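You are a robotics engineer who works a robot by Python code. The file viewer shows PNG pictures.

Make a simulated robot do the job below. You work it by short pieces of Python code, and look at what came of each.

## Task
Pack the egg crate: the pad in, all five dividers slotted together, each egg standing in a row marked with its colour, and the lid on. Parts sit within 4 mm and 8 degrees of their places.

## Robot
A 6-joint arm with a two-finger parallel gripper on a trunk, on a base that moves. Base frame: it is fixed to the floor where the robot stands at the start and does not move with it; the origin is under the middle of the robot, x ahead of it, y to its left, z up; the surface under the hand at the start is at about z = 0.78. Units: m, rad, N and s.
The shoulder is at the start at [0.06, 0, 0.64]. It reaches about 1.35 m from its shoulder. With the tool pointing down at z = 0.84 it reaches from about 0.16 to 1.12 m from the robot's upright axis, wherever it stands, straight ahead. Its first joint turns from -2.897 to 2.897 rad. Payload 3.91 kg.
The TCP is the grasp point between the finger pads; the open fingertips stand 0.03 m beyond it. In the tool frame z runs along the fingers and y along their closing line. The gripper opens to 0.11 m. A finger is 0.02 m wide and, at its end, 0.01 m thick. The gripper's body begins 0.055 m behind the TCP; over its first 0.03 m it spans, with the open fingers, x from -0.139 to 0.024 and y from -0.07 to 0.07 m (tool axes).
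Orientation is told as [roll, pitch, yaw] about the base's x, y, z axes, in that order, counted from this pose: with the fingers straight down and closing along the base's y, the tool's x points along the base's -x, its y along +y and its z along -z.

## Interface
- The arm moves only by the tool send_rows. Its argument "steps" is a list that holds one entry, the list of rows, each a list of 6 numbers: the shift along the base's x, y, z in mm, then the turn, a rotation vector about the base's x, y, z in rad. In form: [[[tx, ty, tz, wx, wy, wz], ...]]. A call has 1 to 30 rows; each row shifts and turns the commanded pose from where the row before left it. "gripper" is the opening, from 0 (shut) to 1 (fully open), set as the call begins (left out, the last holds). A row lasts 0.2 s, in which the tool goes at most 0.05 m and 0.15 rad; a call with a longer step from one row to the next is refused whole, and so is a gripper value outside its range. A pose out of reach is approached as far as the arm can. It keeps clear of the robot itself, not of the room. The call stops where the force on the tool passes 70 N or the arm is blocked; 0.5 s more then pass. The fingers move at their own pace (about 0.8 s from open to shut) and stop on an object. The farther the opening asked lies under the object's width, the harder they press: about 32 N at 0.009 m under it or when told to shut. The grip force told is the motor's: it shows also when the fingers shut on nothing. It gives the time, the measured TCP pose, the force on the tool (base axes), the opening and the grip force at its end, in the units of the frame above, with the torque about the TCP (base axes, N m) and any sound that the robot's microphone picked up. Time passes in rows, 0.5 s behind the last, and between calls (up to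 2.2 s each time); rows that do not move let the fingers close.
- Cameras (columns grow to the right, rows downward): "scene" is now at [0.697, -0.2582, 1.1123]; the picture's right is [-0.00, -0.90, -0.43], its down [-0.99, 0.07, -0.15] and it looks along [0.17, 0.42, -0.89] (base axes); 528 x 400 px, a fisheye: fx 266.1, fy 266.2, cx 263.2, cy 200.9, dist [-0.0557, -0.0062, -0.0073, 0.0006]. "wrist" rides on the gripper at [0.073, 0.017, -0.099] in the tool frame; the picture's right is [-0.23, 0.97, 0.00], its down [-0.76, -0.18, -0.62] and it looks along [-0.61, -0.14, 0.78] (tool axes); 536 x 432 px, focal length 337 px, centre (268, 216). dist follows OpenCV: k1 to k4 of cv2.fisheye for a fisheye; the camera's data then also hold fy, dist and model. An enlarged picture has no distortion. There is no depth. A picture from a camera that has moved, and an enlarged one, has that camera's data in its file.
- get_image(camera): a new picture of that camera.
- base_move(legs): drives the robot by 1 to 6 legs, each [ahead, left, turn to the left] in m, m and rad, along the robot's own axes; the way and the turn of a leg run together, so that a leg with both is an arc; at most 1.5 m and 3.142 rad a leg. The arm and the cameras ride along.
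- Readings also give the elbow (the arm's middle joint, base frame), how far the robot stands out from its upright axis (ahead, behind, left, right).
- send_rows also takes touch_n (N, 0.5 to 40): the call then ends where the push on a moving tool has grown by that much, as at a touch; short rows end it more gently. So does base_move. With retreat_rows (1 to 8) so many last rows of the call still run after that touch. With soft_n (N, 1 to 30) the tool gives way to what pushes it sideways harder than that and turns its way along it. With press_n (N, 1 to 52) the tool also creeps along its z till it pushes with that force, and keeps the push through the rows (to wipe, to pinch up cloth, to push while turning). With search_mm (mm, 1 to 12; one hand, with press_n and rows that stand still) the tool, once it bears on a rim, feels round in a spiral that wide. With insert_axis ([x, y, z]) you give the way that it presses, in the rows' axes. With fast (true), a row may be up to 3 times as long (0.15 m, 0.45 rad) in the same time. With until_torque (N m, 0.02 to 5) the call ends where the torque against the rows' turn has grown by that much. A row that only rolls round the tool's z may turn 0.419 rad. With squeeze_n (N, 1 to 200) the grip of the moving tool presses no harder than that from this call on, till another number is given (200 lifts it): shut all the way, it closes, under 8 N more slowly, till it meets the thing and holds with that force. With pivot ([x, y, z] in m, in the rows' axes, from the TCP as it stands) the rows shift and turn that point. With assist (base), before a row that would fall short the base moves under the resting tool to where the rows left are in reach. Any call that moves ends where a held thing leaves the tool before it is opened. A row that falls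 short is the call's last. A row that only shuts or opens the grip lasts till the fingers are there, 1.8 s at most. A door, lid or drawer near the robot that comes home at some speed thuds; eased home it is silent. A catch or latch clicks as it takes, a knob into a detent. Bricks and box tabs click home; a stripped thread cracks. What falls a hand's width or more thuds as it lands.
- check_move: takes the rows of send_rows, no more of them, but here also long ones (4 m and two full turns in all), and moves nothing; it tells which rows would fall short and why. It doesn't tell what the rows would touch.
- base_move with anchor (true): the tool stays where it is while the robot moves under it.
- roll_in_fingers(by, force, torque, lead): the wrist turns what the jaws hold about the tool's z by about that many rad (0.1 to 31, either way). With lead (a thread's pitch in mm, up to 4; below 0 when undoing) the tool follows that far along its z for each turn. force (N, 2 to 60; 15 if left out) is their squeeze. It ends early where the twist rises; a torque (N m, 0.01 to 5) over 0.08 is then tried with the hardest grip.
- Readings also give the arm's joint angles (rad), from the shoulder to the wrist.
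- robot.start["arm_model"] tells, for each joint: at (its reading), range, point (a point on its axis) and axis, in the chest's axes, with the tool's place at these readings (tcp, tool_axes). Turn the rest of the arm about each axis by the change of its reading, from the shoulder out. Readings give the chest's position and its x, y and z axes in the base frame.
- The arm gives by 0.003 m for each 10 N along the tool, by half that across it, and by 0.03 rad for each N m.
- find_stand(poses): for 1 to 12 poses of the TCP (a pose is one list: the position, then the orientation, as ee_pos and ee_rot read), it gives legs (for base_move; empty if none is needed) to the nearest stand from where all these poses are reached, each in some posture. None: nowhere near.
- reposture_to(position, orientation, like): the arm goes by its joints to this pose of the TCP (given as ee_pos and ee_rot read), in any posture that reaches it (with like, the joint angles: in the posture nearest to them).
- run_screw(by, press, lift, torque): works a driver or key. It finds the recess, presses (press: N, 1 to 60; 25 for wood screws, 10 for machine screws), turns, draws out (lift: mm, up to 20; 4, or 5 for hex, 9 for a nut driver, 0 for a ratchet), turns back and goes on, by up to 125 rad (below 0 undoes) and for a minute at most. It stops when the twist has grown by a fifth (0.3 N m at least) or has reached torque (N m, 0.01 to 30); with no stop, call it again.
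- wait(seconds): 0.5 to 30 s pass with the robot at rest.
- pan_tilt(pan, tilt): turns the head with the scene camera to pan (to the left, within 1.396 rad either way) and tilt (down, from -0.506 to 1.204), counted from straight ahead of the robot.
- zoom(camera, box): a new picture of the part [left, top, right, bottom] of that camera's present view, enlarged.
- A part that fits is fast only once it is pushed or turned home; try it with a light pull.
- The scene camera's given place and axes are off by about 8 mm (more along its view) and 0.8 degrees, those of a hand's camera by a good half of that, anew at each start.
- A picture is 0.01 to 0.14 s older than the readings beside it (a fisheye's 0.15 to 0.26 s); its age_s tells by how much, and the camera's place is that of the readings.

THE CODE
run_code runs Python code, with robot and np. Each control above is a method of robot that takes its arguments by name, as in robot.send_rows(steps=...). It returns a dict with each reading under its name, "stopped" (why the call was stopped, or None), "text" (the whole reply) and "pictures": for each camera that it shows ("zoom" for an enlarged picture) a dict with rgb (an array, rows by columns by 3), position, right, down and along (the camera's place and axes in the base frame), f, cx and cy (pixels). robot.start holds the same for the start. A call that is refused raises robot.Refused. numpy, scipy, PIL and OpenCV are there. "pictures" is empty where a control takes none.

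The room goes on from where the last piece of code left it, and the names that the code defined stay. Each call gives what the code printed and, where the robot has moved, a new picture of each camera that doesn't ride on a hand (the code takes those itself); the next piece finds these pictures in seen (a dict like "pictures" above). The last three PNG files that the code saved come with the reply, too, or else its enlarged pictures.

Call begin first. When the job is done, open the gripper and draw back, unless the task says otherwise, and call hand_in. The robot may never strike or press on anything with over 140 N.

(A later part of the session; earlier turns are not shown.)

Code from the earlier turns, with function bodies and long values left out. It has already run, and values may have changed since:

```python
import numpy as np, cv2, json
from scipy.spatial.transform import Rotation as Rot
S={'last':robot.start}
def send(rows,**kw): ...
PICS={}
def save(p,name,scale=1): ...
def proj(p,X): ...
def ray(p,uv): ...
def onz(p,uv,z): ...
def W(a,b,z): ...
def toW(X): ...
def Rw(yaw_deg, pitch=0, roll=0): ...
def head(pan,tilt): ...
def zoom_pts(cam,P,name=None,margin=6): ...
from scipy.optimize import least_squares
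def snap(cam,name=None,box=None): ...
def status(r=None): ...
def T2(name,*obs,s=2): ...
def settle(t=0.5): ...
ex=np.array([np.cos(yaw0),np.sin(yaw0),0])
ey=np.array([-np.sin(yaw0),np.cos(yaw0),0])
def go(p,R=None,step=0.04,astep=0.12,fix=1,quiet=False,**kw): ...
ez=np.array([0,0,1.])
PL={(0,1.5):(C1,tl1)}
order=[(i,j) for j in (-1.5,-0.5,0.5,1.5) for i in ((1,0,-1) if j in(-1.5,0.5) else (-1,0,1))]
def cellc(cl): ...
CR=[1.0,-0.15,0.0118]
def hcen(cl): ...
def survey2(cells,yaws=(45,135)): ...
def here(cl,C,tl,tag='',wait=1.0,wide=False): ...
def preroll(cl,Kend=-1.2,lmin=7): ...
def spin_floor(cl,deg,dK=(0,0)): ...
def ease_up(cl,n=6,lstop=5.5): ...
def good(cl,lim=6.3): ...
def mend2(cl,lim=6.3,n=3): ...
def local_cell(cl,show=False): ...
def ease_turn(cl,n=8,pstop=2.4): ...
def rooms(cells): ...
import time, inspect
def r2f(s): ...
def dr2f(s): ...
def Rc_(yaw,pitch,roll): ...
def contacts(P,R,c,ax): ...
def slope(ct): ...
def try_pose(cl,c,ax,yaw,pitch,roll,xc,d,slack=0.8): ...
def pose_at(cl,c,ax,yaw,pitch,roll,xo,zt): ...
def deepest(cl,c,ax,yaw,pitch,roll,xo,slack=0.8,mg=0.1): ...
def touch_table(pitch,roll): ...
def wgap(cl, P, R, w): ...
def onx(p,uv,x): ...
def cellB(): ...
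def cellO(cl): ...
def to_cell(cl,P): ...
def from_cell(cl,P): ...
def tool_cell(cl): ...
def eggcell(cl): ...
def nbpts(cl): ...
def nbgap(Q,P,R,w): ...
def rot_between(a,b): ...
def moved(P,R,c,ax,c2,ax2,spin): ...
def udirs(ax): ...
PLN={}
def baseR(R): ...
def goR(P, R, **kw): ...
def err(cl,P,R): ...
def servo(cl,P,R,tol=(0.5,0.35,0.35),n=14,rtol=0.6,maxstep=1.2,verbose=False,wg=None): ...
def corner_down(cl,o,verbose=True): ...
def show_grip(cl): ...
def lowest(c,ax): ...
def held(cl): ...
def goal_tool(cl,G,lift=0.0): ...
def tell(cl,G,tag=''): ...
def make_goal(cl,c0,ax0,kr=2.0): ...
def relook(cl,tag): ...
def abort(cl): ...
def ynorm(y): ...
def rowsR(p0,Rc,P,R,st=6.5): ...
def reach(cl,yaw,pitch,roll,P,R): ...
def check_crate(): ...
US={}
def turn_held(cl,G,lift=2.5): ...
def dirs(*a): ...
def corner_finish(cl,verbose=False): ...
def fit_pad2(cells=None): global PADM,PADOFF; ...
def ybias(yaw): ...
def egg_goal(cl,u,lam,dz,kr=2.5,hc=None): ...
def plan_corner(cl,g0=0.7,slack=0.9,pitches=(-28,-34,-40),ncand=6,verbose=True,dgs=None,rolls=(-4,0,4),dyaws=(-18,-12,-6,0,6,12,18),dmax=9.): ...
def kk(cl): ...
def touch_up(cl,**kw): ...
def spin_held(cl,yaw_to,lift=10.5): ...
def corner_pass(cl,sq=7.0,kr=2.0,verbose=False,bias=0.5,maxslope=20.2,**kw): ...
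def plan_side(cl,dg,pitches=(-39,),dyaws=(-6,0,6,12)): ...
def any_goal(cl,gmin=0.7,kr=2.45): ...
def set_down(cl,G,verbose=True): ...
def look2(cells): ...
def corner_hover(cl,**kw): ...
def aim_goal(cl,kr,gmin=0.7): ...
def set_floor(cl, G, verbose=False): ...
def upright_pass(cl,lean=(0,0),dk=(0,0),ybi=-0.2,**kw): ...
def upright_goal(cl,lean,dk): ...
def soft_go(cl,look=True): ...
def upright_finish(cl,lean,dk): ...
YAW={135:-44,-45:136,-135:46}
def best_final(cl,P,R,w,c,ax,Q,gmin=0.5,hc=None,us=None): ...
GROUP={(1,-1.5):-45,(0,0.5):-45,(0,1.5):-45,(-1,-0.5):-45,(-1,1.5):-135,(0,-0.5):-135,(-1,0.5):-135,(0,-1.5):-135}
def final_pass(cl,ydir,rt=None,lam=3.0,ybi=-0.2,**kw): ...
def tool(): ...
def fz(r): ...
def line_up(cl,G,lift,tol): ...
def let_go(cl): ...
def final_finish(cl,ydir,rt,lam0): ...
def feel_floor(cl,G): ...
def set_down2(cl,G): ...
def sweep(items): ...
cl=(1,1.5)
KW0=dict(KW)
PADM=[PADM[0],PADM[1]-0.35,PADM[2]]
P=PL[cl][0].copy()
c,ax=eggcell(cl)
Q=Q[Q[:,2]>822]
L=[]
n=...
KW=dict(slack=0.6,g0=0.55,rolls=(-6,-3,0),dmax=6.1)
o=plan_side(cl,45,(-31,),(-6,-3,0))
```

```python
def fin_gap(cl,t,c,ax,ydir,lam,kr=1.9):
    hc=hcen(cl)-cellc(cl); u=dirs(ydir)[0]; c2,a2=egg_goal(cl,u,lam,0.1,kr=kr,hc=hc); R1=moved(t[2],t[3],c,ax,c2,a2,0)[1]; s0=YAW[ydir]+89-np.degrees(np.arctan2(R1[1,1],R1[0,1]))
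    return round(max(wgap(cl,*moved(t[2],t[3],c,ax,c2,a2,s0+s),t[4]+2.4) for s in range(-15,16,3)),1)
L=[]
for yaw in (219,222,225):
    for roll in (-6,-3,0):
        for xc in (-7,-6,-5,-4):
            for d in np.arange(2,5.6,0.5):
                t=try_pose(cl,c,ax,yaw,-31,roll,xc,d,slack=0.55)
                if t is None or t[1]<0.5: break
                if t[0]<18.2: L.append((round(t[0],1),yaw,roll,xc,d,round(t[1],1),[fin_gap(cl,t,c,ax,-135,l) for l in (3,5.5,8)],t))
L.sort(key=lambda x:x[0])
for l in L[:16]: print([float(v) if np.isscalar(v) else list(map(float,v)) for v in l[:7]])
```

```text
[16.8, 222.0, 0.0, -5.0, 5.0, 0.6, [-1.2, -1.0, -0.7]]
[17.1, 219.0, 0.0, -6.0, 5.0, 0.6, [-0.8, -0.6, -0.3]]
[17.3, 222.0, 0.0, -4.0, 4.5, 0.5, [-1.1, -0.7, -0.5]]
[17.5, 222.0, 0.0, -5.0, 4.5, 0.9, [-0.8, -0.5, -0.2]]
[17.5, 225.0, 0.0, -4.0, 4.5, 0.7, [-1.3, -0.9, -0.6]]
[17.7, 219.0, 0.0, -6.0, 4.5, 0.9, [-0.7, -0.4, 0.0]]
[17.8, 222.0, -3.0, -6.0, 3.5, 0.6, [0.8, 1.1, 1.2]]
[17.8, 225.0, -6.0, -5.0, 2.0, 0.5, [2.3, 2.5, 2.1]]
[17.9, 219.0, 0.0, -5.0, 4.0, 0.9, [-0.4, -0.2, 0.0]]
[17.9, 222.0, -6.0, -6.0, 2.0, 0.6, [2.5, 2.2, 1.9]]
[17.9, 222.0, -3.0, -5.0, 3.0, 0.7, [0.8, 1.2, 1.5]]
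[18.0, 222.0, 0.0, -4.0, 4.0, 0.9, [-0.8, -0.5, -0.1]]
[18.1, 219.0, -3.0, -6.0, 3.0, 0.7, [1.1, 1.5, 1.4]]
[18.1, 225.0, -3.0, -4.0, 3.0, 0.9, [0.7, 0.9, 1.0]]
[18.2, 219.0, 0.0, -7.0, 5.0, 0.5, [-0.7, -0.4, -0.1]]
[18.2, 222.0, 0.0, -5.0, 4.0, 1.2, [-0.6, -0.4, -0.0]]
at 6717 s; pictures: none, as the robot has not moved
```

```python
_plan_corner=plan_corner
def forced(cl,**kw):
    c,ax=eggcell(cl)
    for d in (3.7,3.5,3.25,3.0,2.7):
        t=try_pose(cl,c,ax,222,-31,-3,-6,d,slack=0.55)
        if t[1]>=0.45: break
    print('   forced d',d,'slope',round(t[0],1),'gap',round(t[1],1))
    return dict(sl=t[0],yaw=222,pitch=-31,roll=-3,xc=-6,d=d,P=t[2],R=t[3],w=t[4],g=t[1],slack=0.5)
plan_corner=forced; PLN[cl]=forced(cl)
try: ok=final_pass(cl,-135,rt=1.9,lam=3.0,ybi=0.15)
finally: plan_corner=_plan_corner; KW=KW0; GMIN=1.1
```

```text
forced d 3.7 slope 17.5 gap 0.6
===== (1, 1.5) to -135
   before (1, 1.5) off [4.7 1.6] pole [0.2 1. ] z 812.2 lean [11.   1.5] = 11.2 fit 0.12 score 8.0
   forced d 3.7 slope 17.6 gap 0.5
   hover err [0.  0.3 0.6] [-0.2  0.6  0.1]
   rest K [ 2.07 -0.12] rt 1.9 dir -151
   touch
W [ 69.7  89.7 853.3] ypr [-136.91  -31.33   -3.04] F [1.1 0.2 0.7] T [0.   0.02 0.03] w 0.0396 ff 0.1 stop stopped in row 2: the force on the tool changed by as much as was asked; the commanded pose now lies on the row's line, as far along as the tool got 
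   touched with [-0.4  -0.73 -0.2 ] left
   clamp F [0.5 0.1 0.3] w 0.036 0.0363
   lifted (1, 1.5) off [5.1 1.6] pole [0.1 1.4] z 814.8 lean [12.   0.5] = 12.1 fit 0.05 score 5.6 in tool [13.8 -0.5 39.7] w 0.0363
   model width 40.0 read 36.3 slope 17.8 s [ 8.9 12.4] gap 2.0
   path gap 2.7 nb 7.8 rows 8
   raised (1, 1.5) off [0.7 1.1] pole [-0.   0.4] z 823.7 lean [1.8 1.6] = 2.4 fit 0.07 score 7.8 in tool [13.9 -0.6 39.8] w 0.0363
      dev 0.4 deg 0.2 mm fit 0.07
   spin 186 gap 6.1 nb 3.9 every row is in reach
W [ 55.3  80.5 865.6] ypr [ 45.92 -23.71   5.34] F [-0.1  0.7 -0.7] T [-0.01  0.02 -0.03] w 0.0363 ff 7.2 stop None 
   spun (1, 1.5) off [-0.2  1.3] pole [0.5 2. ] z 822.8 lean [-1.8 -1.7] = 2.4 fit 0.08 score 8.8 in tool [13.6 -0.8 40.6] w 0.0363
      dev 0.5 deg 1.1 mm fit 0.08
   goal lean 3.0 spin -6 gap 0.9
   path gap 2.4 nb 18.1 rows 5
   turned (1, 1.5) off [2.1 1.8] pole [3.3 2.3] z 814.5 lean [-3.1 -1.3] = 3.4 fit 0.05 score 8.3 in tool [13.5 -0.7 40.5] w 0.0363
      dev 0.2 deg 0.2 mm fit 0.05
     contact low 788.58 dF 1.4 K [-0.45 -0.54] w 0.0363
     contact low 788.57 dF 1.1 K [-2.05 -1.29] w 0.0358
   down lean [-2.3 -1.4] K [-2.05 -1.29] over floor -0.04 gap(open) 0.9 w 35.8 Fz 1.2
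   free (1, 1.5) off [-0.1  0.3] pole [0.8 1.6] z 812.1 lean [-2.2 -3.1] = 3.8 fit 0.07 score 9.8
True K now [-2.01 -1.65] 215
at 6774 s; pictures: scene, o.png
```

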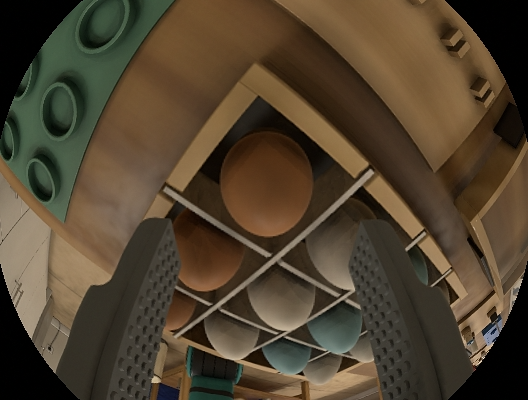

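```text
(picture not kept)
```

```python
check_crate()
go(W(0,0,0.90),Rw(0),fix=0,quiet=True,gripper=0.8)
GV=survey2([(-1,-1.5),(0,-1.5),(-1,-0.5)])
GROUP[(-1,-1.5)]=135; GROUP[(0,-1.5)]=135; GROUP[(-1,-0.5)]=-45
c,ax=eggcell((-1,-1.5))
if ax[1]<0: GROUP[(-1,-1.5)]=-135
goR(W(0,-0.03,0.9),Rw(60))
sweep([((-1,-1.5),None),((0,-1.5),None),((-1,-0.5),None)])
```

```text
crate [ 2.6476 -0.1418 -0.0176] size 0.11 n 42 res 0.08
   crate moved [ 0.1  -0.07] 0.1 deg
(-1, -1.5) lean [-12.7  -0.7] = 12.8 | in crate [-3.6  0.6] = 3.7 | K [-2.4 -0.4] 2.38 fit 0.06
(-1, -0.5) lean [ 6.8 -9.4] = 11.7 | in crate [ 2.9 -1.7] = 3.4 | K [ 1.6 -1.6] 2.29 fit 0.07
(0, -1.5) lean [-7.5  8.2] = 11.2 | in crate [-1.7  3.7] = 4.1 | K [-1.1  1.7] 2.01 fit 0.06
(-1, -1.5) slope 21.2 yaw 45 pitch -35 roll -3 xc -3.0 d 2.0 w 38.8 gap 1.2 nb 9.7 | final lean 3.0 dz 0.0 dir -135 spin -4 gap 1.5
skip (-1, -1.5)
(0, -1.5) slope 17.5 yaw 315 pitch -39 roll 0 xc -3.0 d 3.0 w 39.3 gap 0.9 nb 7.0 | final lean 3.0 dz 0.0 dir 135 spin 0 gap 2.0
===== (0, -1.5) to 135
   before (0, -1.5) off [3.1 2.8] pole [ 6.  -0.3] z 812.2 lean [-7.   7.5] = 10.4 fit 0.06 score 9.7
(0, -1.5) slope 17.5 yaw 315 pitch -39 roll 0 xc -3.0 d 2.5 w 39.2 gap 1.2 nb 7.3 | final lean 3.0 dz 0.0 dir 135 spin 0 gap 2.1
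   hover err [-1.  -0.9 -0.8] [ 0.2 -0.  -0.1]
   rest K [-1.27  1.53] rt 1.75 dir 130
   clamp F [ 0.9 -0.4  0.7] w 0.037 0.037
   lifted (0, -1.5) off [3.2 2.5] pole [ 6.5 -0.7] z 814.9 lean [-7.9  7.7] = 11.1 fit 0.03 score 7.4 in tool [17.1 -0.2 38.7] w 0.037
   model width 39.3 read 37.0 slope 17.3 s [11.2 11.4] gap 2.6
   goal lean 2.7 spin 3 gap 1.2
   path gap 2.6 nb 10.4 rows 7
   turned (0, -1.5) off [4.3 1.5] pole [4.9 0.5] z 815.3 lean [-1.5  2.4] = 2.8 fit 0.04 score 7.9 in tool [17.2 -0.4 38.7] w 0.037
      dev 0.4 deg 0.2 mm fit 0.04
     contact low 788.87 dF 1.3 K [-1.3   0.14] w 0.037
     contact low 789.47 dF 0.8 K [-1.61  1.43] w 0.037
     on the rim
     contact low 788.95 dF 0.8 K [-1.25  1.2 ] w 0.037
   down lean [-1.7  2.3] K [-1.25  1.2 ] over floor 0.06 gap(open) 1.5 w 37.0 Fz 0.9
   free (0, -1.5) off [4.8 3.9] pole [4.8 0.7] z 812.2 lean [0.  7.7] = 7.8 fit 0.07 score 9.7
True K now [0.06 2.53] 198
(-1, -0.5) slope 16.5 yaw 135 pitch -39 roll -3 xc -3.0 d 3.5 w 39.6 gap 1.2 nb 6.9 | final lean 3.0 dz 0.0 dir -45 spin 1 gap 1.5
===== (-1, -0.5) to -45
   before (-1, -0.5) off [ 5.4 -2. ] pole [2.4 1.8] z 812.0 lean [ 7.2 -9.4] = 11.9 fit 0.06 score 8.9
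(-1, -0.5) slope 16.4 yaw 135 pitch -39 roll -3 xc -3.0 d 3.5 w 39.7 gap 1.1 nb 6.9 | final lean 3.0 dz 0.0 dir -45 spin 1 gap 1.4
   hover err [ 0.9  0.1 -0.1] [-0.1 -0.2  0. ]
   rest K [ 1.8  -1.43] rt 2.05 dir -39
   clamp F [-0.2  1.  -0.3] w 0.0362 0.0362
   lifted (-1, -0.5) off [ 4.8 -1.7] pole [1.7 2.5] z 814.7 lean [  7.5 -10. ] = 12.6 fit 0.08 score 7.0 in tool [15.9  0.5 39. ] w 0.0362
   model width 39.7 read 36.2 slope 16.3 s [11.2 10.8] gap 2.9
   goal lean 2.7 spin 0 gap 1.3
   path gap 2.6 nb 6.5 rows 8
   turned (-1, -0.5) off [ 4.1 -1.1] pole [ 3.3 -0.3] z 814.8 lean [ 2.  -1.8] = 2.7 fit 0.1 score 7.8 in tool [16.   0.5 38.9] w 0.0362
      dev 0.2 deg 0.3 mm fit 0.09
     contact low 788.64 dF 1.1 K [ 0.57 -0.08] w 0.0362
     contact low 788.70 dF 2.7 K [ 2.01 -2.07] w 0.0365
   down lean [ 2.  -1.9] K [ 2.08 -1.52] over floor 0.08 gap(open) 1.4 w 36.3 Fz 3.3
   free (-1, -0.5) off [ 5.5 -1.9] pole [3.1 0. ] z 812.0 lean [ 6.  -4.7] = 7.6 fit 0.07 score 8.7
True K now [ 1.99 -1.47] 232
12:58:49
at 6928 s; pictures: scene, o.png
```

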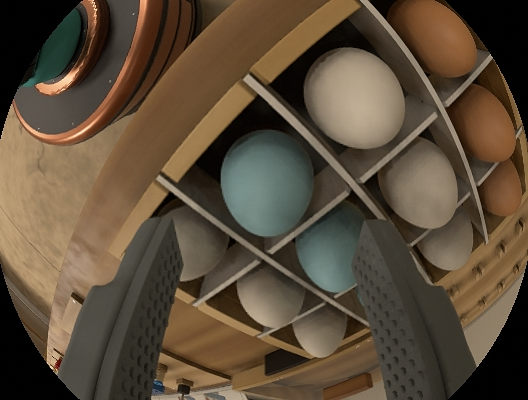

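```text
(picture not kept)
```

```python
cl=(-1,-1.5); goR(W(0,-0.05,0.9),Rw(60)); goR(W(0,-0.05,0.9),Rw(0))
KW=dict(slack=0.7,g0=0.7,rolls=(0,3,6,9),dmax=6.1); GMIN=0.8
GROUP[cl]=135; o1=plan_side(cl,135,(-39,),(0,6,12,18))
KW['rolls']=(-9,-6,-3,0); GROUP[cl]=-135; o2=plan_side(cl,-135,(-35,),(-18,-12,-6,0))
```

```text
(-1, -1.5) slope 17.6 yaw 321 pitch -39 roll 9 xc -5.0 d 2.5 w 39.0 gap 0.8 nb 9.6 | final lean 3.0 dz 0.0 dir 135 spin -16 gap 2.2
(-1, -1.5) slope 20.5 yaw 45 pitch -35 roll -9 xc -5.0 d 0.5 w 37.6 gap 0.8 nb 9.5 | final lean 3.0 dz 0.0 dir -135 spin 4 gap 4.1
at 6934 s; pictures: scene
```

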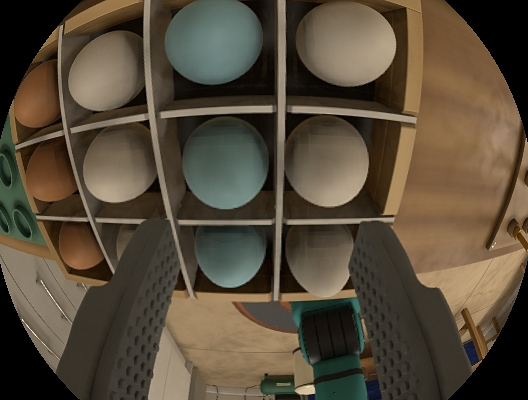

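```python
KW['rolls']=(3,6,9); GROUP[cl]=135; US[cl]=dirs(135); PLN[cl]=o1
ok=final_pass(cl,135,rt=2.0,lam=2.6)
assert tool()[0][2]>0.88
check_crate(); go(W(0,0,0.90),Rw(0),fix=0,quiet=True,gripper=0.8)
GV=survey2(order)
```

```text
===== (-1, -1.5) to 135
   before (-1, -1.5) off [ 1.7 -0.6] pole [ 6.6 -0.1] z 812.2 lean [-11.8  -1.2] = 12.0 fit 0.07 score 10.0
(-1, -1.5) slope 17.2 yaw 321 pitch -39 roll 9 xc -5.0 d 2.5 w 39.2 gap 0.7 nb 9.5 | final lean 3.0 dz 0.0 dir 135 spin -16 gap 1.8
   hover err [-0.4  0.3 -0. ] [-0.1 -0.2  0.1]
   rest K [-2.44 -0.54] rt 2.0 dir 151
   touch
W [-68.8 -81.6 853.5] ypr [-37.41 -39.02   8.9 ] F [0.2 1.5 1.4] T [ 0.01  0.02 -0.04] w 0.0386 ff 0.0 stop stopped in row 3: the force on the tool changed by as much as was asked; the commanded pose now lies on the row's line, as far along as the tool got 
   touched with [ 0.01  0.13 -0.77] left
   clamp F [-0.4 -0.9  0.1] w 0.0357 0.0355
   lifted (-1, -1.5) off [ 2.7 -0.3] pole [7.4 0.6] z 814.6 lean [-11.5  -2.2] = 11.8 fit 0.05 score 7.2 in tool [16.4  0.4 40.9] w 0.0355
   model width 38.6 read 35.5 slope 18.8 s [13.3 12.5] gap 2.4
   goal lean 2.6 spin -9 gap 1.5
   path gap 2.7 nb 11.6 rows 10
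   turned (-1, -1.5) off [3.  0.5] pole [ 3.6 -0.3] z 814.5 lean [-1.5  2. ] = 2.5 fit 0.05 score 7.7 in tool [16.5  0.1 40.8] w 0.0355
      dev 1.2 deg 0.5 mm fit 0.06
     contact low 788.77 dF 1.2 K [-1.03  0.79] w 0.0355
     contact low 788.78 dF 3.1 K [-1.31  1.07] w 0.0355
   down lean [-2.2  1.3] K [-1.54  1.27] over floor 0.10 gap(open) 1.7 w 35.5 Fz 0.3
   free (-1, -1.5) off [1.7 0.3] pole [ 4.8 -0.2] z 812.2 lean [-7.4  1.2] = 7.5 fit 0.07 score 9.6
True K now [-2.69  0.22] 189
crate [ 2.5416  0.0728 -0.0178] size 0.1 n 42 res 0.11
   crate moved [-0.01  0.14] 0.09 deg
(-1, -1.5) lean [-8.  2.] = 8.3 | in crate [-3.3  1.6] = 3.7 | K [-2.6  0.2] 2.64 fit 0.08
(-1, -0.5) lean [ 7.4 -4.5] = 8.7 | in crate [ 3.5 -0.7] = 3.6 | K [ 2.1 -1.3] 2.5 fit 0.08
(-1, 0.5) lean [ 6.  -7.9] = 9.9 | in crate [ 1.4 -2.7] = 3.1 | K [ 0.1 -2.8] 2.85 fit 0.07
(-1, 1.5) lean [ 11.3 -11.2] = 16.1 | in crate [ 3.5 -2.8] = 4.5 | K [ 1.4 -2.5] 2.87 fit 0.05
(0, -1.5) lean [0.6 9.2] = 9.3 | in crate [0.6 4.6] = 4.6 | K [0.2 2.4] 2.45 fit 0.06
(0, -0.5) lean [ 2.1 -9.1] = 9.3 | in crate [ 0.1 -2.7] = 2.7 | K [-0.6 -2.5] 2.59 fit 0.08
(0, 0.5) lean [ 6.7 -4.5] = 8.0 | in crate [ 3.3 -0.7] = 3.4 | K [ 1.9 -1.1] 2.16 fit 0.06
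(0, 1.5) lean [ 7.  -1.3] = 7.1 | in crate [ 4.3 -0.5] = 4.4 | K [ 2.7 -1.3] 3.02 fit 0.08
(1, -1.5) lean [ 6.7 -7.1] = 9.8 | in crate [ 3.7 -2.1] = 4.3 | K [ 2.6 -2. ] 3.28 fit 0.08
(1, -0.5) lean [ 5.3 -1.3] = 5.4 | in crate [3.6 0.2] = 3.6 | K [ 2.5 -0.5] 2.56 fit 0.08
(1, 0.5) lean [-5.7 -6.6] = 8.8 | in crate [-2.  -1.5] = 2.5 | K [-1.9 -1.5] 2.43 fit 0.08
(1, 1.5) lean [-1.5 -5.6] = 5.8 | in crate [-1.1 -1.9] = 2.2 | K [-1.7 -2.1] 2.65 fit 0.07
at 7058 s; pictures: scene, o.png
```

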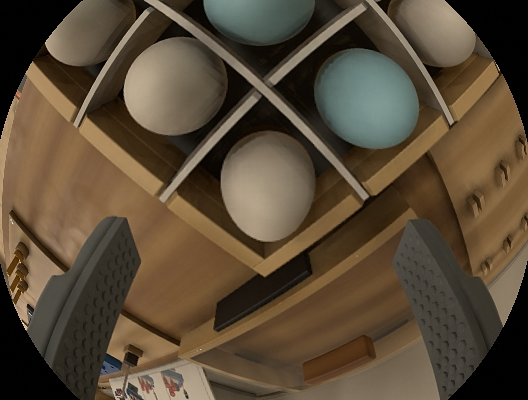

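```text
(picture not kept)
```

```python
cl=(-1,1.5); KW=dict(slack=0.7,g0=0.7,rolls=(-3,0,3),dmax=6.6); GMIN=0.7; GROUP[cl]=-45
o=plan_side(cl,-45,(-39,),(-6,0,6))
assert o['sl']<17.8
ok=final_pass(cl,-45,rt=2.35,lam=2.8,ybi=0.0)
```

```text
(-1, 1.5) slope 16.9 yaw 135 pitch -39 roll 0 xc -3.0 d 4.5 w 39.8 gap 0.8 nb 12.4 | final lean 3.0 dz 0.0 dir -45 spin -5 gap 1.0
===== (-1, 1.5) to -45
   before (-1, 1.5) off [ 3.3 -3.1] pole [-1.3  1.5] z 811.4 lean [ 11.1 -11.3] = 16.0 fit 0.07 score 8.5
(-1, 1.5) slope 17.5 yaw 135 pitch -39 roll 0 xc -4.0 d 3.5 w 39.3 gap 1.0 nb 12.3 | final lean 3.0 dz 0.0 dir -45 spin 0 gap 1.6
   hover err [-0.8 -0.9  0.6] [-0.  0. -0.]
   rest K [ 1.37 -2.45] rt 2.35 dir -61
   clamp F [-0.5  1.1  0.4] w 0.0367 0.0367
   lifted (-1, 1.5) off [ 1.7 -2.3] pole [-2.8  2.4] z 814.2 lean [ 10.8 -11.3] = 15.9 fit 0.05 score 6.9 in tool [16.4  0.1 39. ] w 0.0367
   model width 39.5 read 36.7 slope 17.4 s [10.8 11.4] gap 2.9
   goal lean 2.8 spin 0 gap 1.4
   path gap 2.8 nb 16.4 rows 10
   turned (-1, 1.5) off [ 2.8 -0.4] pole [2.1 0.7] z 814.5 lean [ 1.6 -2.7] = 3.1 fit 0.06 score 7.5 in tool [16.5  0.1 39. ] w 0.0367
      dev 0.4 deg 0.1 mm fit 0.05
     contact low 788.47 dF 3.9 K [ 1.47 -1.61] w 0.0367
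     contact low 788.61 dF 0.2 K [ 1.05 -2.01] w 0.0367
   down lean [ 1.4 -2.7] K [ 1.05 -2.01] over floor 0.05 gap(open) 1.5 w 36.7 Fz -1.2
   free (-1, 1.5) off [ 3.1 -3. ] pole [ 2.1 -1.4] z 812.1 lean [ 2.5 -3.8] = 4.6 fit 0.06 score 8.6
True K now [ 1.61 -2.61] 151
at 7112 s; pictures: scene, o.png
```

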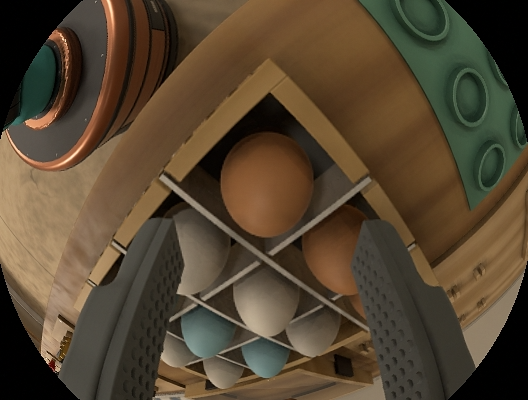

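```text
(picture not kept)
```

```python
tp,_=tool(); goR(np.r_[tp[:2],0.95],Rw(60)); goR(W(0.0,0.0,0.98),Rw(0),gripper=0.0)
go(W(0.11,-0.15,1.03),Rw(0),fix=0); head(0,0); settle(2)
p=snap('scene','L0'); print(np.round(toW(p['position']),4))
pts=[W(a,b,0.82) for a in (0.10,0.34) for b in (-0.30,-0.01)]
p=zoom_pts('scene',pts,'L1',margin=0)
```

```text
W [ 110.  -150.3 1030.3] ypr [ 0.01  0.1  -0.05] F [-0.3 -0.2  0.8] T [ 0.01  0.01 -0.01] w 0.0 ff 24.7 stop None 
[ 0.2184 -0.1484  1.0604]
at 7123 s; pictures: scene, 21344_zoom.png
```

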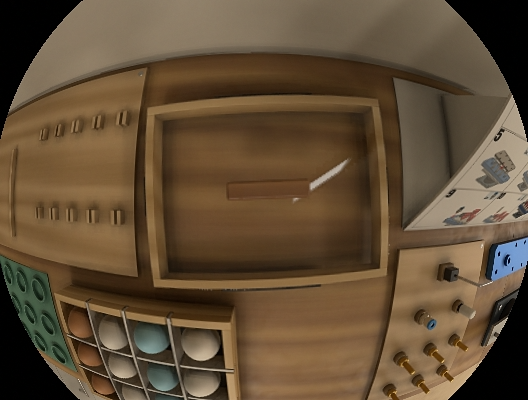

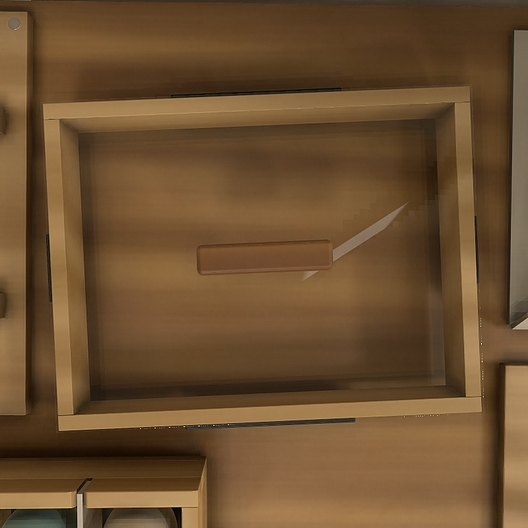

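```python
go(W(-0.02,-0.13,0.96),Rw(0),fix=0,quiet=True); head(0,-0.5); settle(2)
zoom_pts('scene',[W(a,b,z) for a in (0.11,0.33) for b in (-0.29,-0.02) for z in (0.78,0.85)],'L2',margin=0)
zoom_pts('scene',[W(a,b,z) for a in (0.11,0.14) for b in (-0.22,-0.09) for z in (0.78,0.825)],'L2a',margin=2)
go(W(0.11,-0.03,0.99),Rw(0),fix=0,quiet=True); head(0,0); settle(2)
zoom_pts('scene',[W(a,b,z) for a in (0.11,0.33) for b in (-0.29,-0.02) for z in (0.78,0.85)],'L3',margin=0)
ims=[cv2.resize(PICS[n]['rgb'],None,fx=2,fy=2,interpolation=cv2.INTER_CUBIC) for n in ('L1','L2','L3','L2a')]
print([i.shape for i in ims]); save(ims[0],'l1.png'); save(ims[1],'l2.png'); save(ims[2],'l3.png')
```

```text
[(1056, 1056, 3), (1056, 1056, 3), (1056, 1056, 3), (1056, 1056, 3)]
at 7133 s; pictures: scene, l1.png, l2.png, l3.png
```

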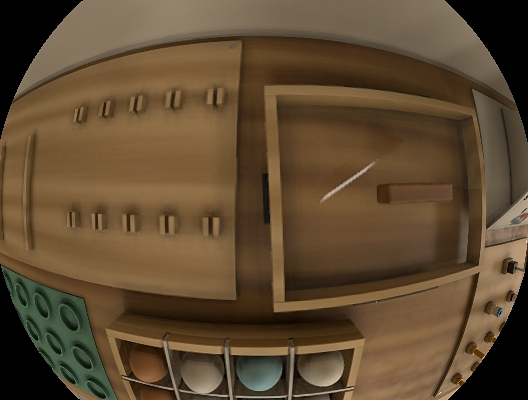

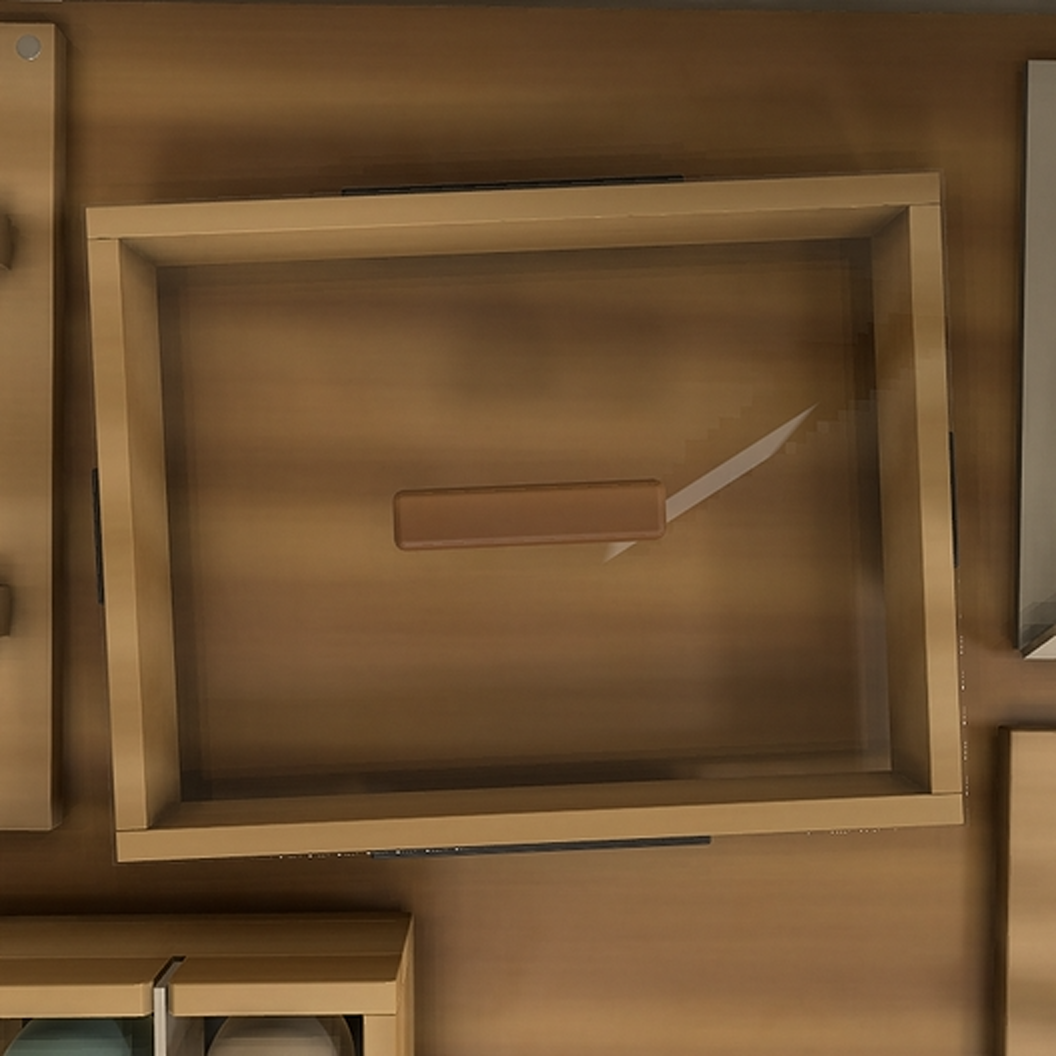

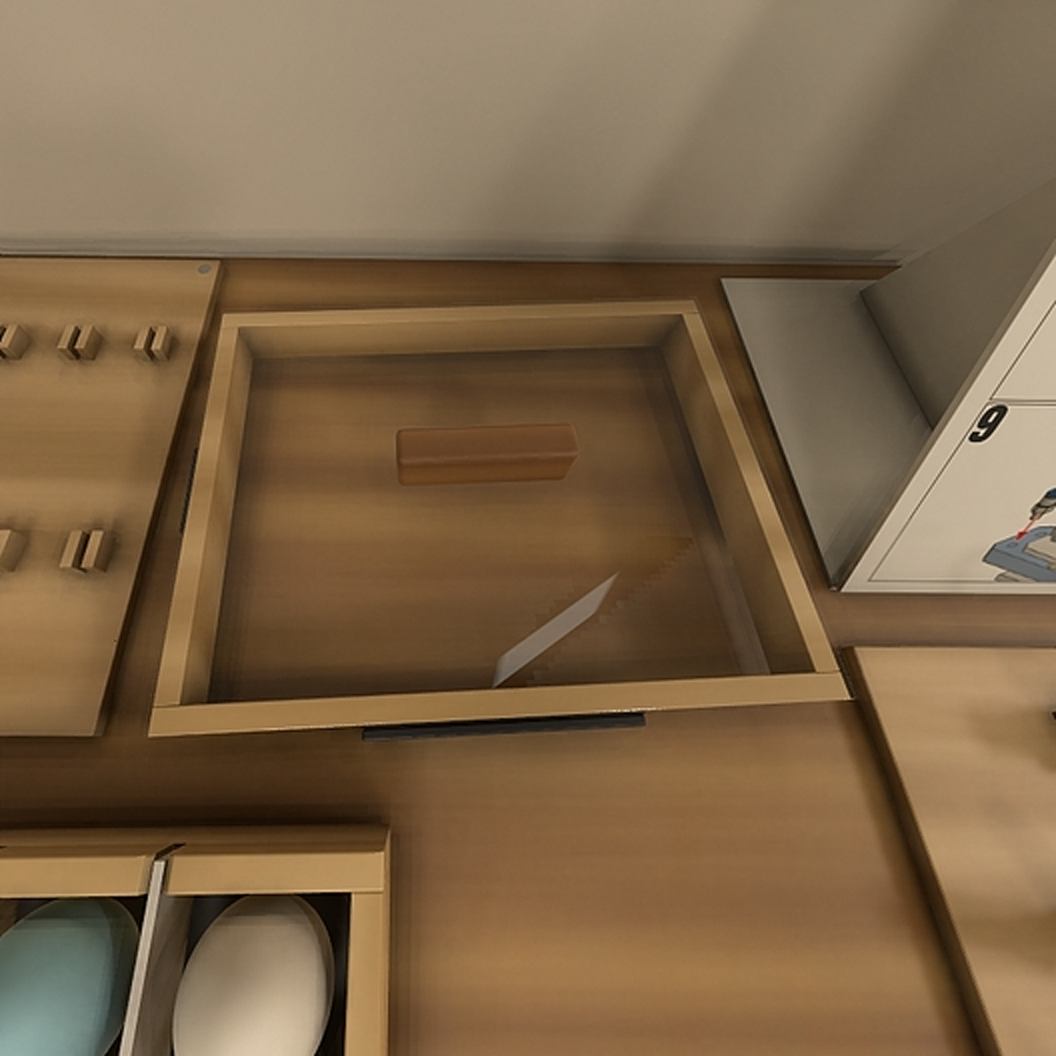

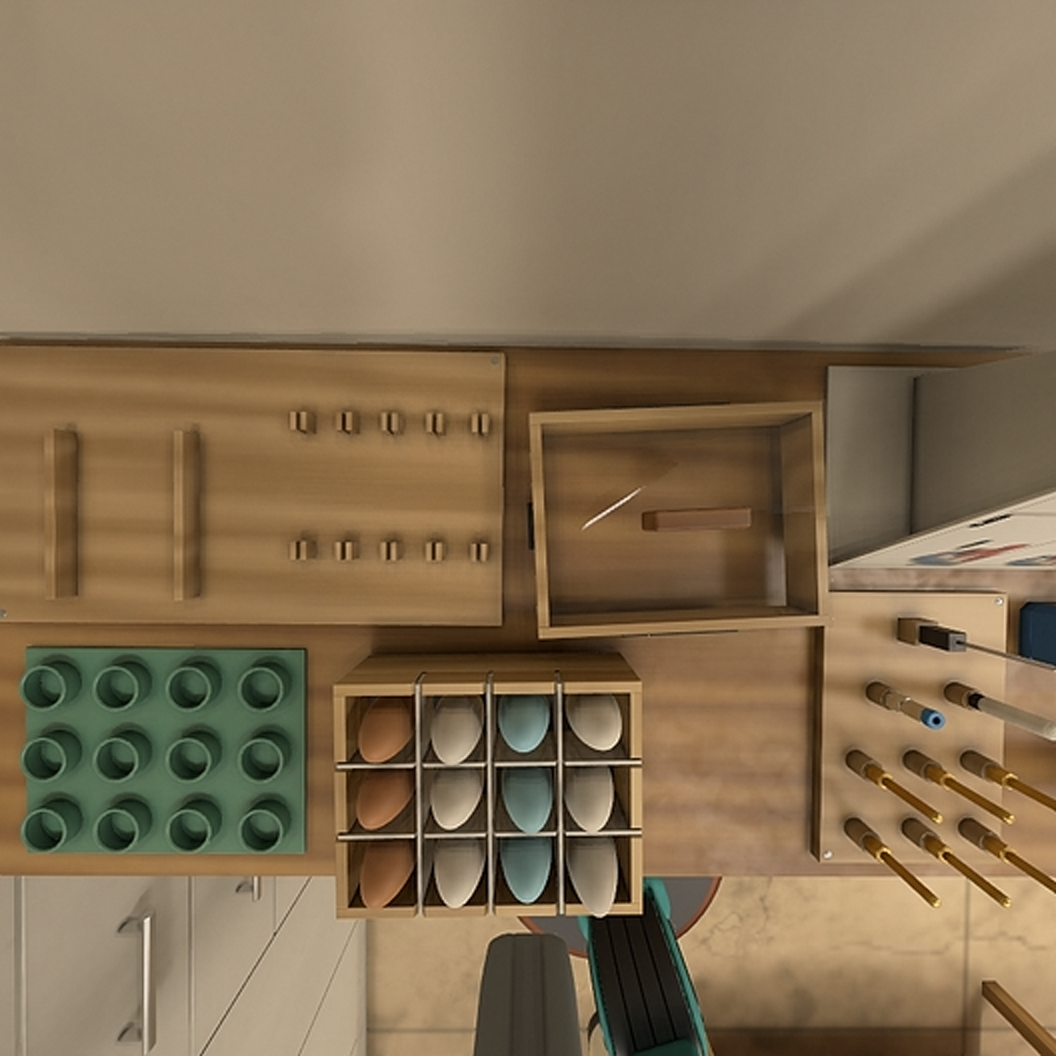

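```python
FL=T2('FL',('L1',(87,208)),('L2',(224,314)),('L3',(529,412))); FR=T2('FR',('L1',(939,173)),('L2',(695,300)),('L3',(822,403)))
NR=T2('NR',('L1',(963,823)),('L2',(851,698)),('L3',(829,625))); NL=T2('NL',('L1',(118,861)),('L2',(149,737)),('L3',(539,638)))
print('sides',[round(np.linalg.norm(u-v)*1000,1) for u,v in ((FL,FR),(NL,NR),(FL,NL),(FR,NR))],'centre',np.round(toW((FL+FR+NL+NR)/4)*1000,1))
d_=(FL+NL-FR-NR); print('yaw',np.degrees(np.arctan2(-d_@ex,d_@ey)))
T2('h far-left',('L1',(393,491)),('L2',(397,430))); T2('h far-right',('L1',(665,479)),('L2',(575,424)))
T2('plate near-left',('L1',(371,859)),('L2',(362,735))); T2('plate near-right',('L1',(711,843)),('L2',(645,719)))
go(W(-0.09,-0.155,0.90),Rw(0),fix=0,quiet=True,step=0.02) if False else None
go(W(-0.03,-0.03,1.0),Rw(0),fix=0,quiet=True); go(W(-0.10,-0.19,0.95),Rw(0),fix=0,quiet=True); go(W(-0.10,-0.19,0.885),Rw(0),fix=0,quiet=True,touch_n=5); head(0,-0.5); settle(2)
zoom_pts('scene',[W(a,b,z) for a in (0.11,0.24) for b in (-0.22,-0.09) for z in (0.78,0.85)],'L4',margin=2)
save(cv2.resize(PICS['L4']['rgb'],None,fx=2,fy=2,interpolation=cv2.INTER_CUBIC),'l4.png')
```

```text
FL [312.4 -28.4 815. ] [0.5, 0.2, 0.6]
FR [ 323.5 -270.1  817.1] [0.5, 0.3, 0.7]
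NR [ 138.9 -280.4  816.3] [0.0, 0.1, 0.0]
NL [125.8 -38.5 815.3] [0.2, 0.2, 0.2]
sides [np.float64(242.0), np.float64(242.3), np.float64(186.9), np.float64(184.8)] centre [ 225.2 -154.4  816. ]
yaw 2.862848462118469
h far-left [ 231.  -119.5  840.8] [0.1, 0.1]
h far-right [ 234.7 -189.4  840.7] [0.3, 0.3]
plate near-left [ 126.6 -110.2  814.4] [0.3, 0.3]
plate near-right [ 131.8 -208.2  813.5] [0.4, 0.4]
at 7142 s; pictures: scene, l4.png
```

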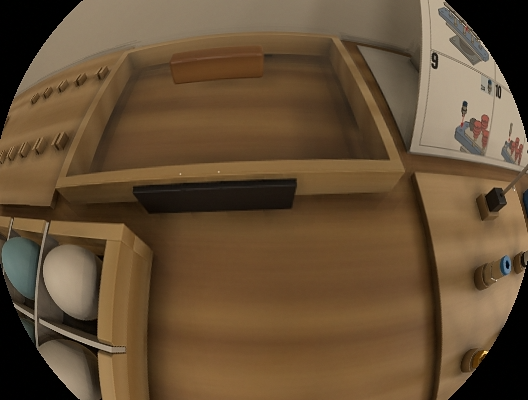

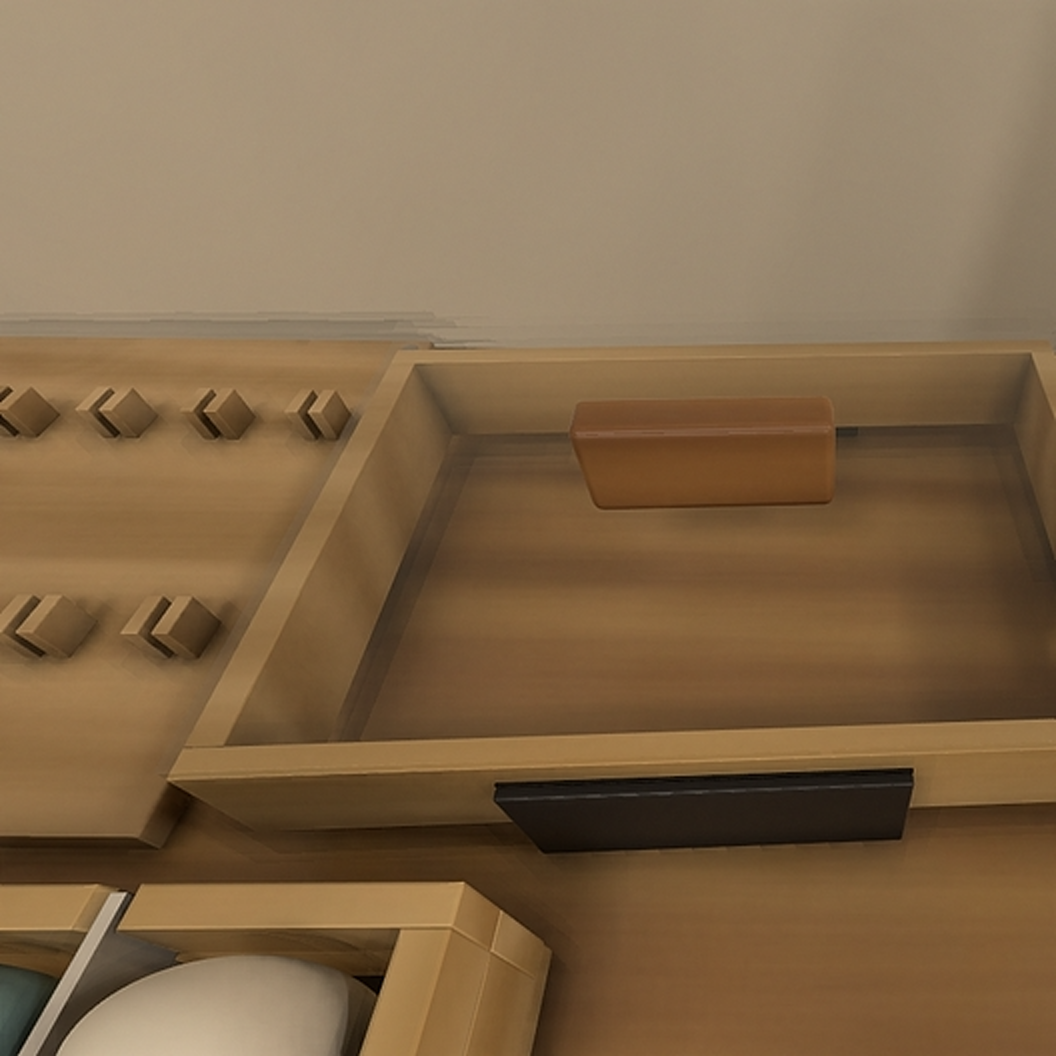

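```python
status()
LC=(FL+FR+NL+NR)/4; lyaw=np.radians(2.86); lx=ex*np.cos(lyaw)+ey*np.sin(lyaw); ly=np.cross(ez,lx)
def onplane(name,uv,x):
    t,d=ray(PICS[name],(np.array(uv,float)+0.5)/2-0.5); s=(x-(t-LC)@lx)/(d@lx); X=t+d*s; return np.round([(X-LC)@lx*1000,(X-LC)@ly*1000,X[2]*1000],1)
def onzz(name,uv,z):
    X=onz(PICS[name],(np.array(uv,float)+0.5)/2-0.5,z); return np.round([(X-LC)@lx*1000,(X-LC)@ly*1000,X[2]*1000],1)
print('frame top NL',onplane('L4',(168,777),-0.093),'bottom NL',onplane('L4',(252,831),-0.093),'bottom mid',onplane('L4',(1000,805),-0.093))
print('plate foot on table',onzz('L4',(541,853),0.780),onzz('L4',(901,838),0.780))
print('plate top outer',onplane('L4',(495,799),-0.097),onplane('L4',(913,783),-0.097),'inner',onplane('L4',(496,784),-0.093))
print('handle near face',onplane('L4',(570,434),-0.008),onplane('L4',(836,428),-0.008),onplane('L4',(598,509),-0.008),onplane('L4',(831,503),-0.008))
print('handle from top',[onzz('L1',uv,0.840).tolist() for uv in ((393,492),(664,479),(667,538),(396,551))])
```

```text
W [-101.5 -191.1  884.4] ypr [ 0.02 -0.12  0.12] F [-0.2 -0.5  0.6] T [-0.02  0.02 -0.01] w 0.0 ff 24.7 stop None 
frame top NL [-93.  119.9 816.9] bottom NL [-93.  122.3 790.5] bottom mid [-93.  -76.4 790.6]
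plate foot on table [-97.3  50.5 780. ] [-96.7 -50.1 780. ]
plate top outer [-97.   49.6 809.2] [-97.  -49.9 810.1] inner [-93.   50.1 809.5]
handle near face [ -8.   33.7 842.6] [ -8.  -35.  842.9] [ -8.   33.4 821.3] [ -8.  -33.8 821.7]
handle from top [[7.4, 34.8, 840.0], [7.9, -35.0, 840.0], [-7.3, -35.2, 840.0], [-7.8, 34.6, 840.0]]
at 7142 s; pictures: none, as the robot has not moved
```

```python
def rect_fit(p,x0,z,edges,win=2.5,ch=1,free_size=False,minc=0.8):
    # x0=(a,b,yaw rad) in the work frame; edges: (axis,sign,half,list of t,polarity: +1 brighter outward, -1 darker outward, 0 either)
    g=cv2.GaussianBlur(p['rgb'].astype(np.float32),(0,0),0.7); x=np.array(x0,float); H,Wd=g.shape[:2]
    for it in range(3):
        rows=[]; rhs=[]; ids=[]; c_,s_=np.cos(x[2]),np.sin(x[2]); s=np.arange(-win,win+0.01,0.1) if it==0 else np.arange(-1.3,1.31,0.1)
        for n,(ax_,sg,half,ts,pol) in enumerate(edges):
            for t in ts:
                prof=0; okk=True
                for dt in (-2,-1,0,1,2):
                    u,v=((sg*(half+s)),np.full_like(s,t+dt)) if ax_==0 else (np.full_like(s,t+dt),sg*(half+s))
                    a=x[0]+c_*u-s_*v; b=x[1]+s_*u+c_*v; P=W(0,0,z)+np.outer(a,ex)/1000+np.outer(b,ey)/1000; uv=proj(p,P).astype(np.float32)
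                    if uv.min()<1 or uv[:,0].max()>Wd-2 or uv[:,1].max()>H-2: okk=False; break
                    prof=prof+cv2.remap(g,uv[None,:,0],uv[None,:,1],cv2.INTER_LINEAR)[0]
                if not okk: continue
                gr=np.gradient(prof[:,ch]); gr=abs(gr) if pol==0 else gr*pol; k=gr.argmax()
                if gr[k]<minc or k in (0,len(s)-1): continue
                rows.append([sg,0,-sg*t,half/100] if ax_==0 else [0,sg,sg*t,half/100]); rhs.append(s[k]); ids.append(n)
        A=np.array(rows,float); y=np.array(rhs); f=least_squares(lambda q:np.r_[A@q-y,q[3]*(0.01 if free_size else 30),q[:2]*0.01],np.zeros(4),loss='cauchy',f_scale=0.2,x_scale=[1,1,0.01,1])
        x[0]+=c_*f.x[0]-s_*f.x[1]; x[1]+=s_*f.x[0]+c_*f.x[1]; x[2]+=f.x[2]
    ids=np.array(ids); r=f.fun[:len(y)]
    print('  fit a %.2f b %.2f yaw %.2f size%% %.2f n %d res %.2f'%(x[0],x[1],np.degrees(x[2]),f.x[3],len(y),np.median(abs(r))),'per edge',[(int((ids==n).sum()),round(float(-np.median(r[ids==n])),2)) for n in range(len(edges)) if (ids==n).any()])
    return x
TA=[-105,-90,-75,-60,60,75,90,105]; TB=[-75,-60,-45,-30,30,45,60,75]
E_out=[(0,1,93,TA,-1),(0,-1,93,TA,-1),(1,1,121,TB,-1),(1,-1,121,TB,-1)]
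TAi=list(range(-100,101,20)); TBi=list(range(-72,73,18))
E_in=[(0,1,84,TAi,1),(0,-1,84,TAi,1),(1,1,112,TBi,1),(1,-1,112,TBi,1)]
x0=[225.2,-154.4,np.radians(2.86)]
xo=rect_fit(PICS['L1'],x0,0.8165,E_out,free_size=True); xi=rect_fit(PICS['L1'],x0,0.8165,E_in,free_size=True)
xh=rect_fit(PICS['L1'],x0,0.841,[(0,1,8,[-25,-15,-5,5,15,25],0),(0,-1,8,[-25,-15,-5,5,15,25],0),(1,1,35,[-3,0,3],0),(1,-1,35,[-3,0,3],0)],win=1.5,minc=0.3)
LX=(xo+xi)/2
go(W(-0.10,-0.19,0.96),Rw(0),fix=0,quiet=True); head(0,0.54)
goR(W(0.05,-0.12,0.96),Rw(60),gripper=0.36); goR(W(LX[0]/1000,LX[1]/1000,0.93),Rw(90+np.degrees(LX[2])))
go(W(LX[0]/1000,LX[1]/1000,0.885),Rw(90+np.degrees(LX[2])),step=0.01,touch_n=4)
snap('wrist','w'); save(PICS['w']['rgb'],'w.png')
```

```text
fit a 225.35 b -154.43 yaw 3.07 size% 0.01 n 32 res 0.09 per edge [(8, -0.06), (8, -0.01), (8, 0.02), (8, 0.0)]
  fit a 225.18 b -154.40 yaw 3.11 size% 0.16 n 40 res 0.09 per edge [(11, -0.04), (11, -0.02), (9, 0.03), (9, 0.04)]
  fit a 225.30 b -154.31 yaw 2.99 size% -0.00 n 18 res 0.13 per edge [(6, -0.13), (6, -0.17), (3, -0.12), (3, -0.18)]
W [ 224.3 -155.   884.2] ypr [93.33 -0.25 -0.11] F [-0.4  0.4  0.6] T [ 0.02 -0.   -0.01] w 0.04 ff 0.2 stop None
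at 7152 s; pictures: scene, w.png
```

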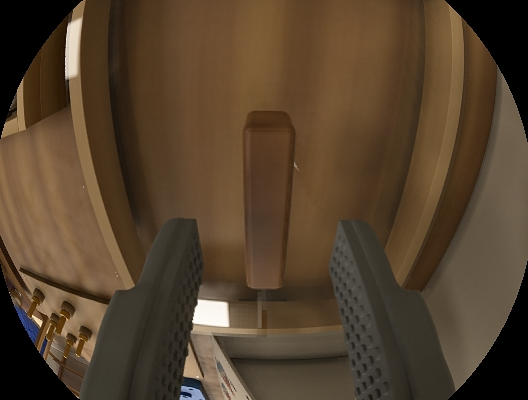

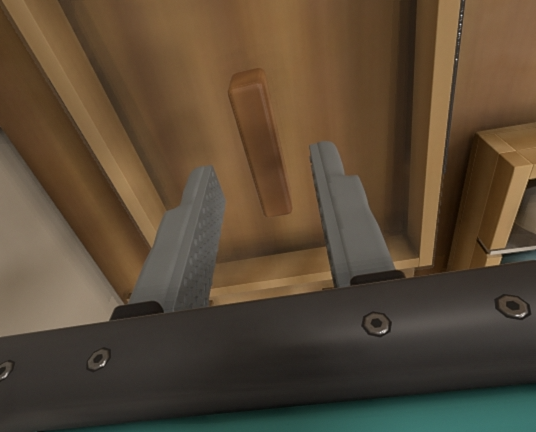

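```python
RL=Rw(90+np.degrees(LX[2])); PG=W(LX[0]/1000,LX[1]/1000,0.8538)
r=go(PG+ez*0.004,RL,step=0.003,touch_n=4,fix=0,quiet=True); assert not r['stopped']
def fine(P,R,tol=0.45,rtol=0.25,n=14,touch=4,verbose=False):
    for i in range(n):
        p,Rt=tool(); e=(P-p)*1000; rv=Rot.from_matrix(R@Rt.T).as_rotvec(); an=np.degrees(np.linalg.norm(rv))
        if verbose: print('    e',np.round([e@ex,e@ey,e[2]],2),'rot',np.round(np.degrees([rv@ex,rv@ey,rv[2]]),2))
        if abs(e).max()<tol and an<rtol: return True
        g=0.7 if i<3 else 0.5; d=e*g; d=d*min(1,1.5/np.linalg.norm(d))
        r=send([list(d)+list(rv*g),[0]*6,[0]*6],touch_n=touch)
        if r['stopped']: print('touch'); status(); return False
    return None
print(fine(PG,RL)); status()
send([[0]*6]*10,gripper=0,squeeze_n=30); status()
F0=fz(send([[0]*6]*4)); TG=tool()
send([[0,0,1.0,0,0,0]]*5+[[0,0,2.0,0,0,0]]*5+[[0]*6]*4); status(); print('weight',round(F0-fz(S['r']),2))
```

```text
True
W [ 225.4 -154.2  853.8] ypr [93.3   0.03 -0.03] F [ 0.3 -0.1  0.4] T [0.04 0.03 0.01] w 0.04 ff 0.0 stop None 
W [ 225.5 -154.6  854.3] ypr [92.8   0.01 -0.01] F [-0.4  0.5 -0.3] T [-0.26 -0.01 -0.1 ] w 0.0158 ff 31.7 stop None 
W [ 224.9 -154.   868.4] ypr [92.8  -0.01  0.04] F [-0.6 -1.  -3.8] T [-0.    0.03  0.  ] w 0.0158 ff 31.9 stop None 
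weight 3.51
at 7170 s; pictures: scene
```

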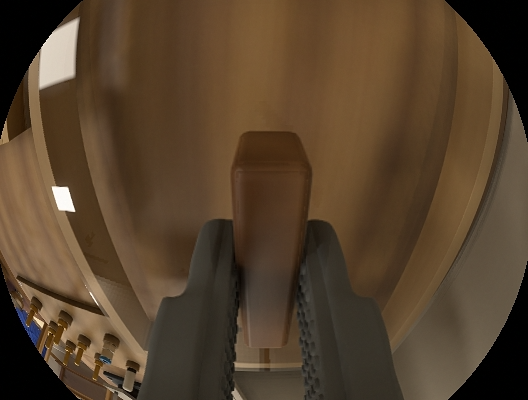

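```python
DZ_TOP=0.8165-TG[0][2]; print(DZ_TOP)
tp,Rt=tool(); r=go(np.r_[tp[:2],0.955],Rt,step=0.008,fix=0,touch_n=6); assert not r['stopped']
cyaw=-CR[2]; RC=Rw(90+np.degrees(cyaw)-0.2)
r=go(W(CR[0]/1000,CR[1]/1000,0.955),RC,step=0.012,astep=0.02,fix=0); assert not r['stopped']
head(0,0); settle(2); status()
snap('wrist','w'); save(PICS['w']['rgb'],'w.png')
```

```text
-0.037756469457803754
W [ 224.4 -152.8  954.4] ypr [92.8  -0.01  0.05] F [-0.2  0.2 -3. ] T [-0.02  0.04  0.  ] w 0.0158 ff 32.0 stop None 
W [  1.9  -0.8 954.8] ypr [91.24 -0.24  0.06] F [-0.6 -0.1 -3.3] T [-0.02 -0.01 -0.01] w 0.0158 ff 32.5 stop None 
W [  2.1  -1.  955.1] ypr [91.24 -0.2   0.08] F [-1.  -0.7 -3. ] T [-0.02 -0.02  0.  ] w 0.0158 ff 32.1 stop None
at 7182 s; pictures: scene, w.png
```

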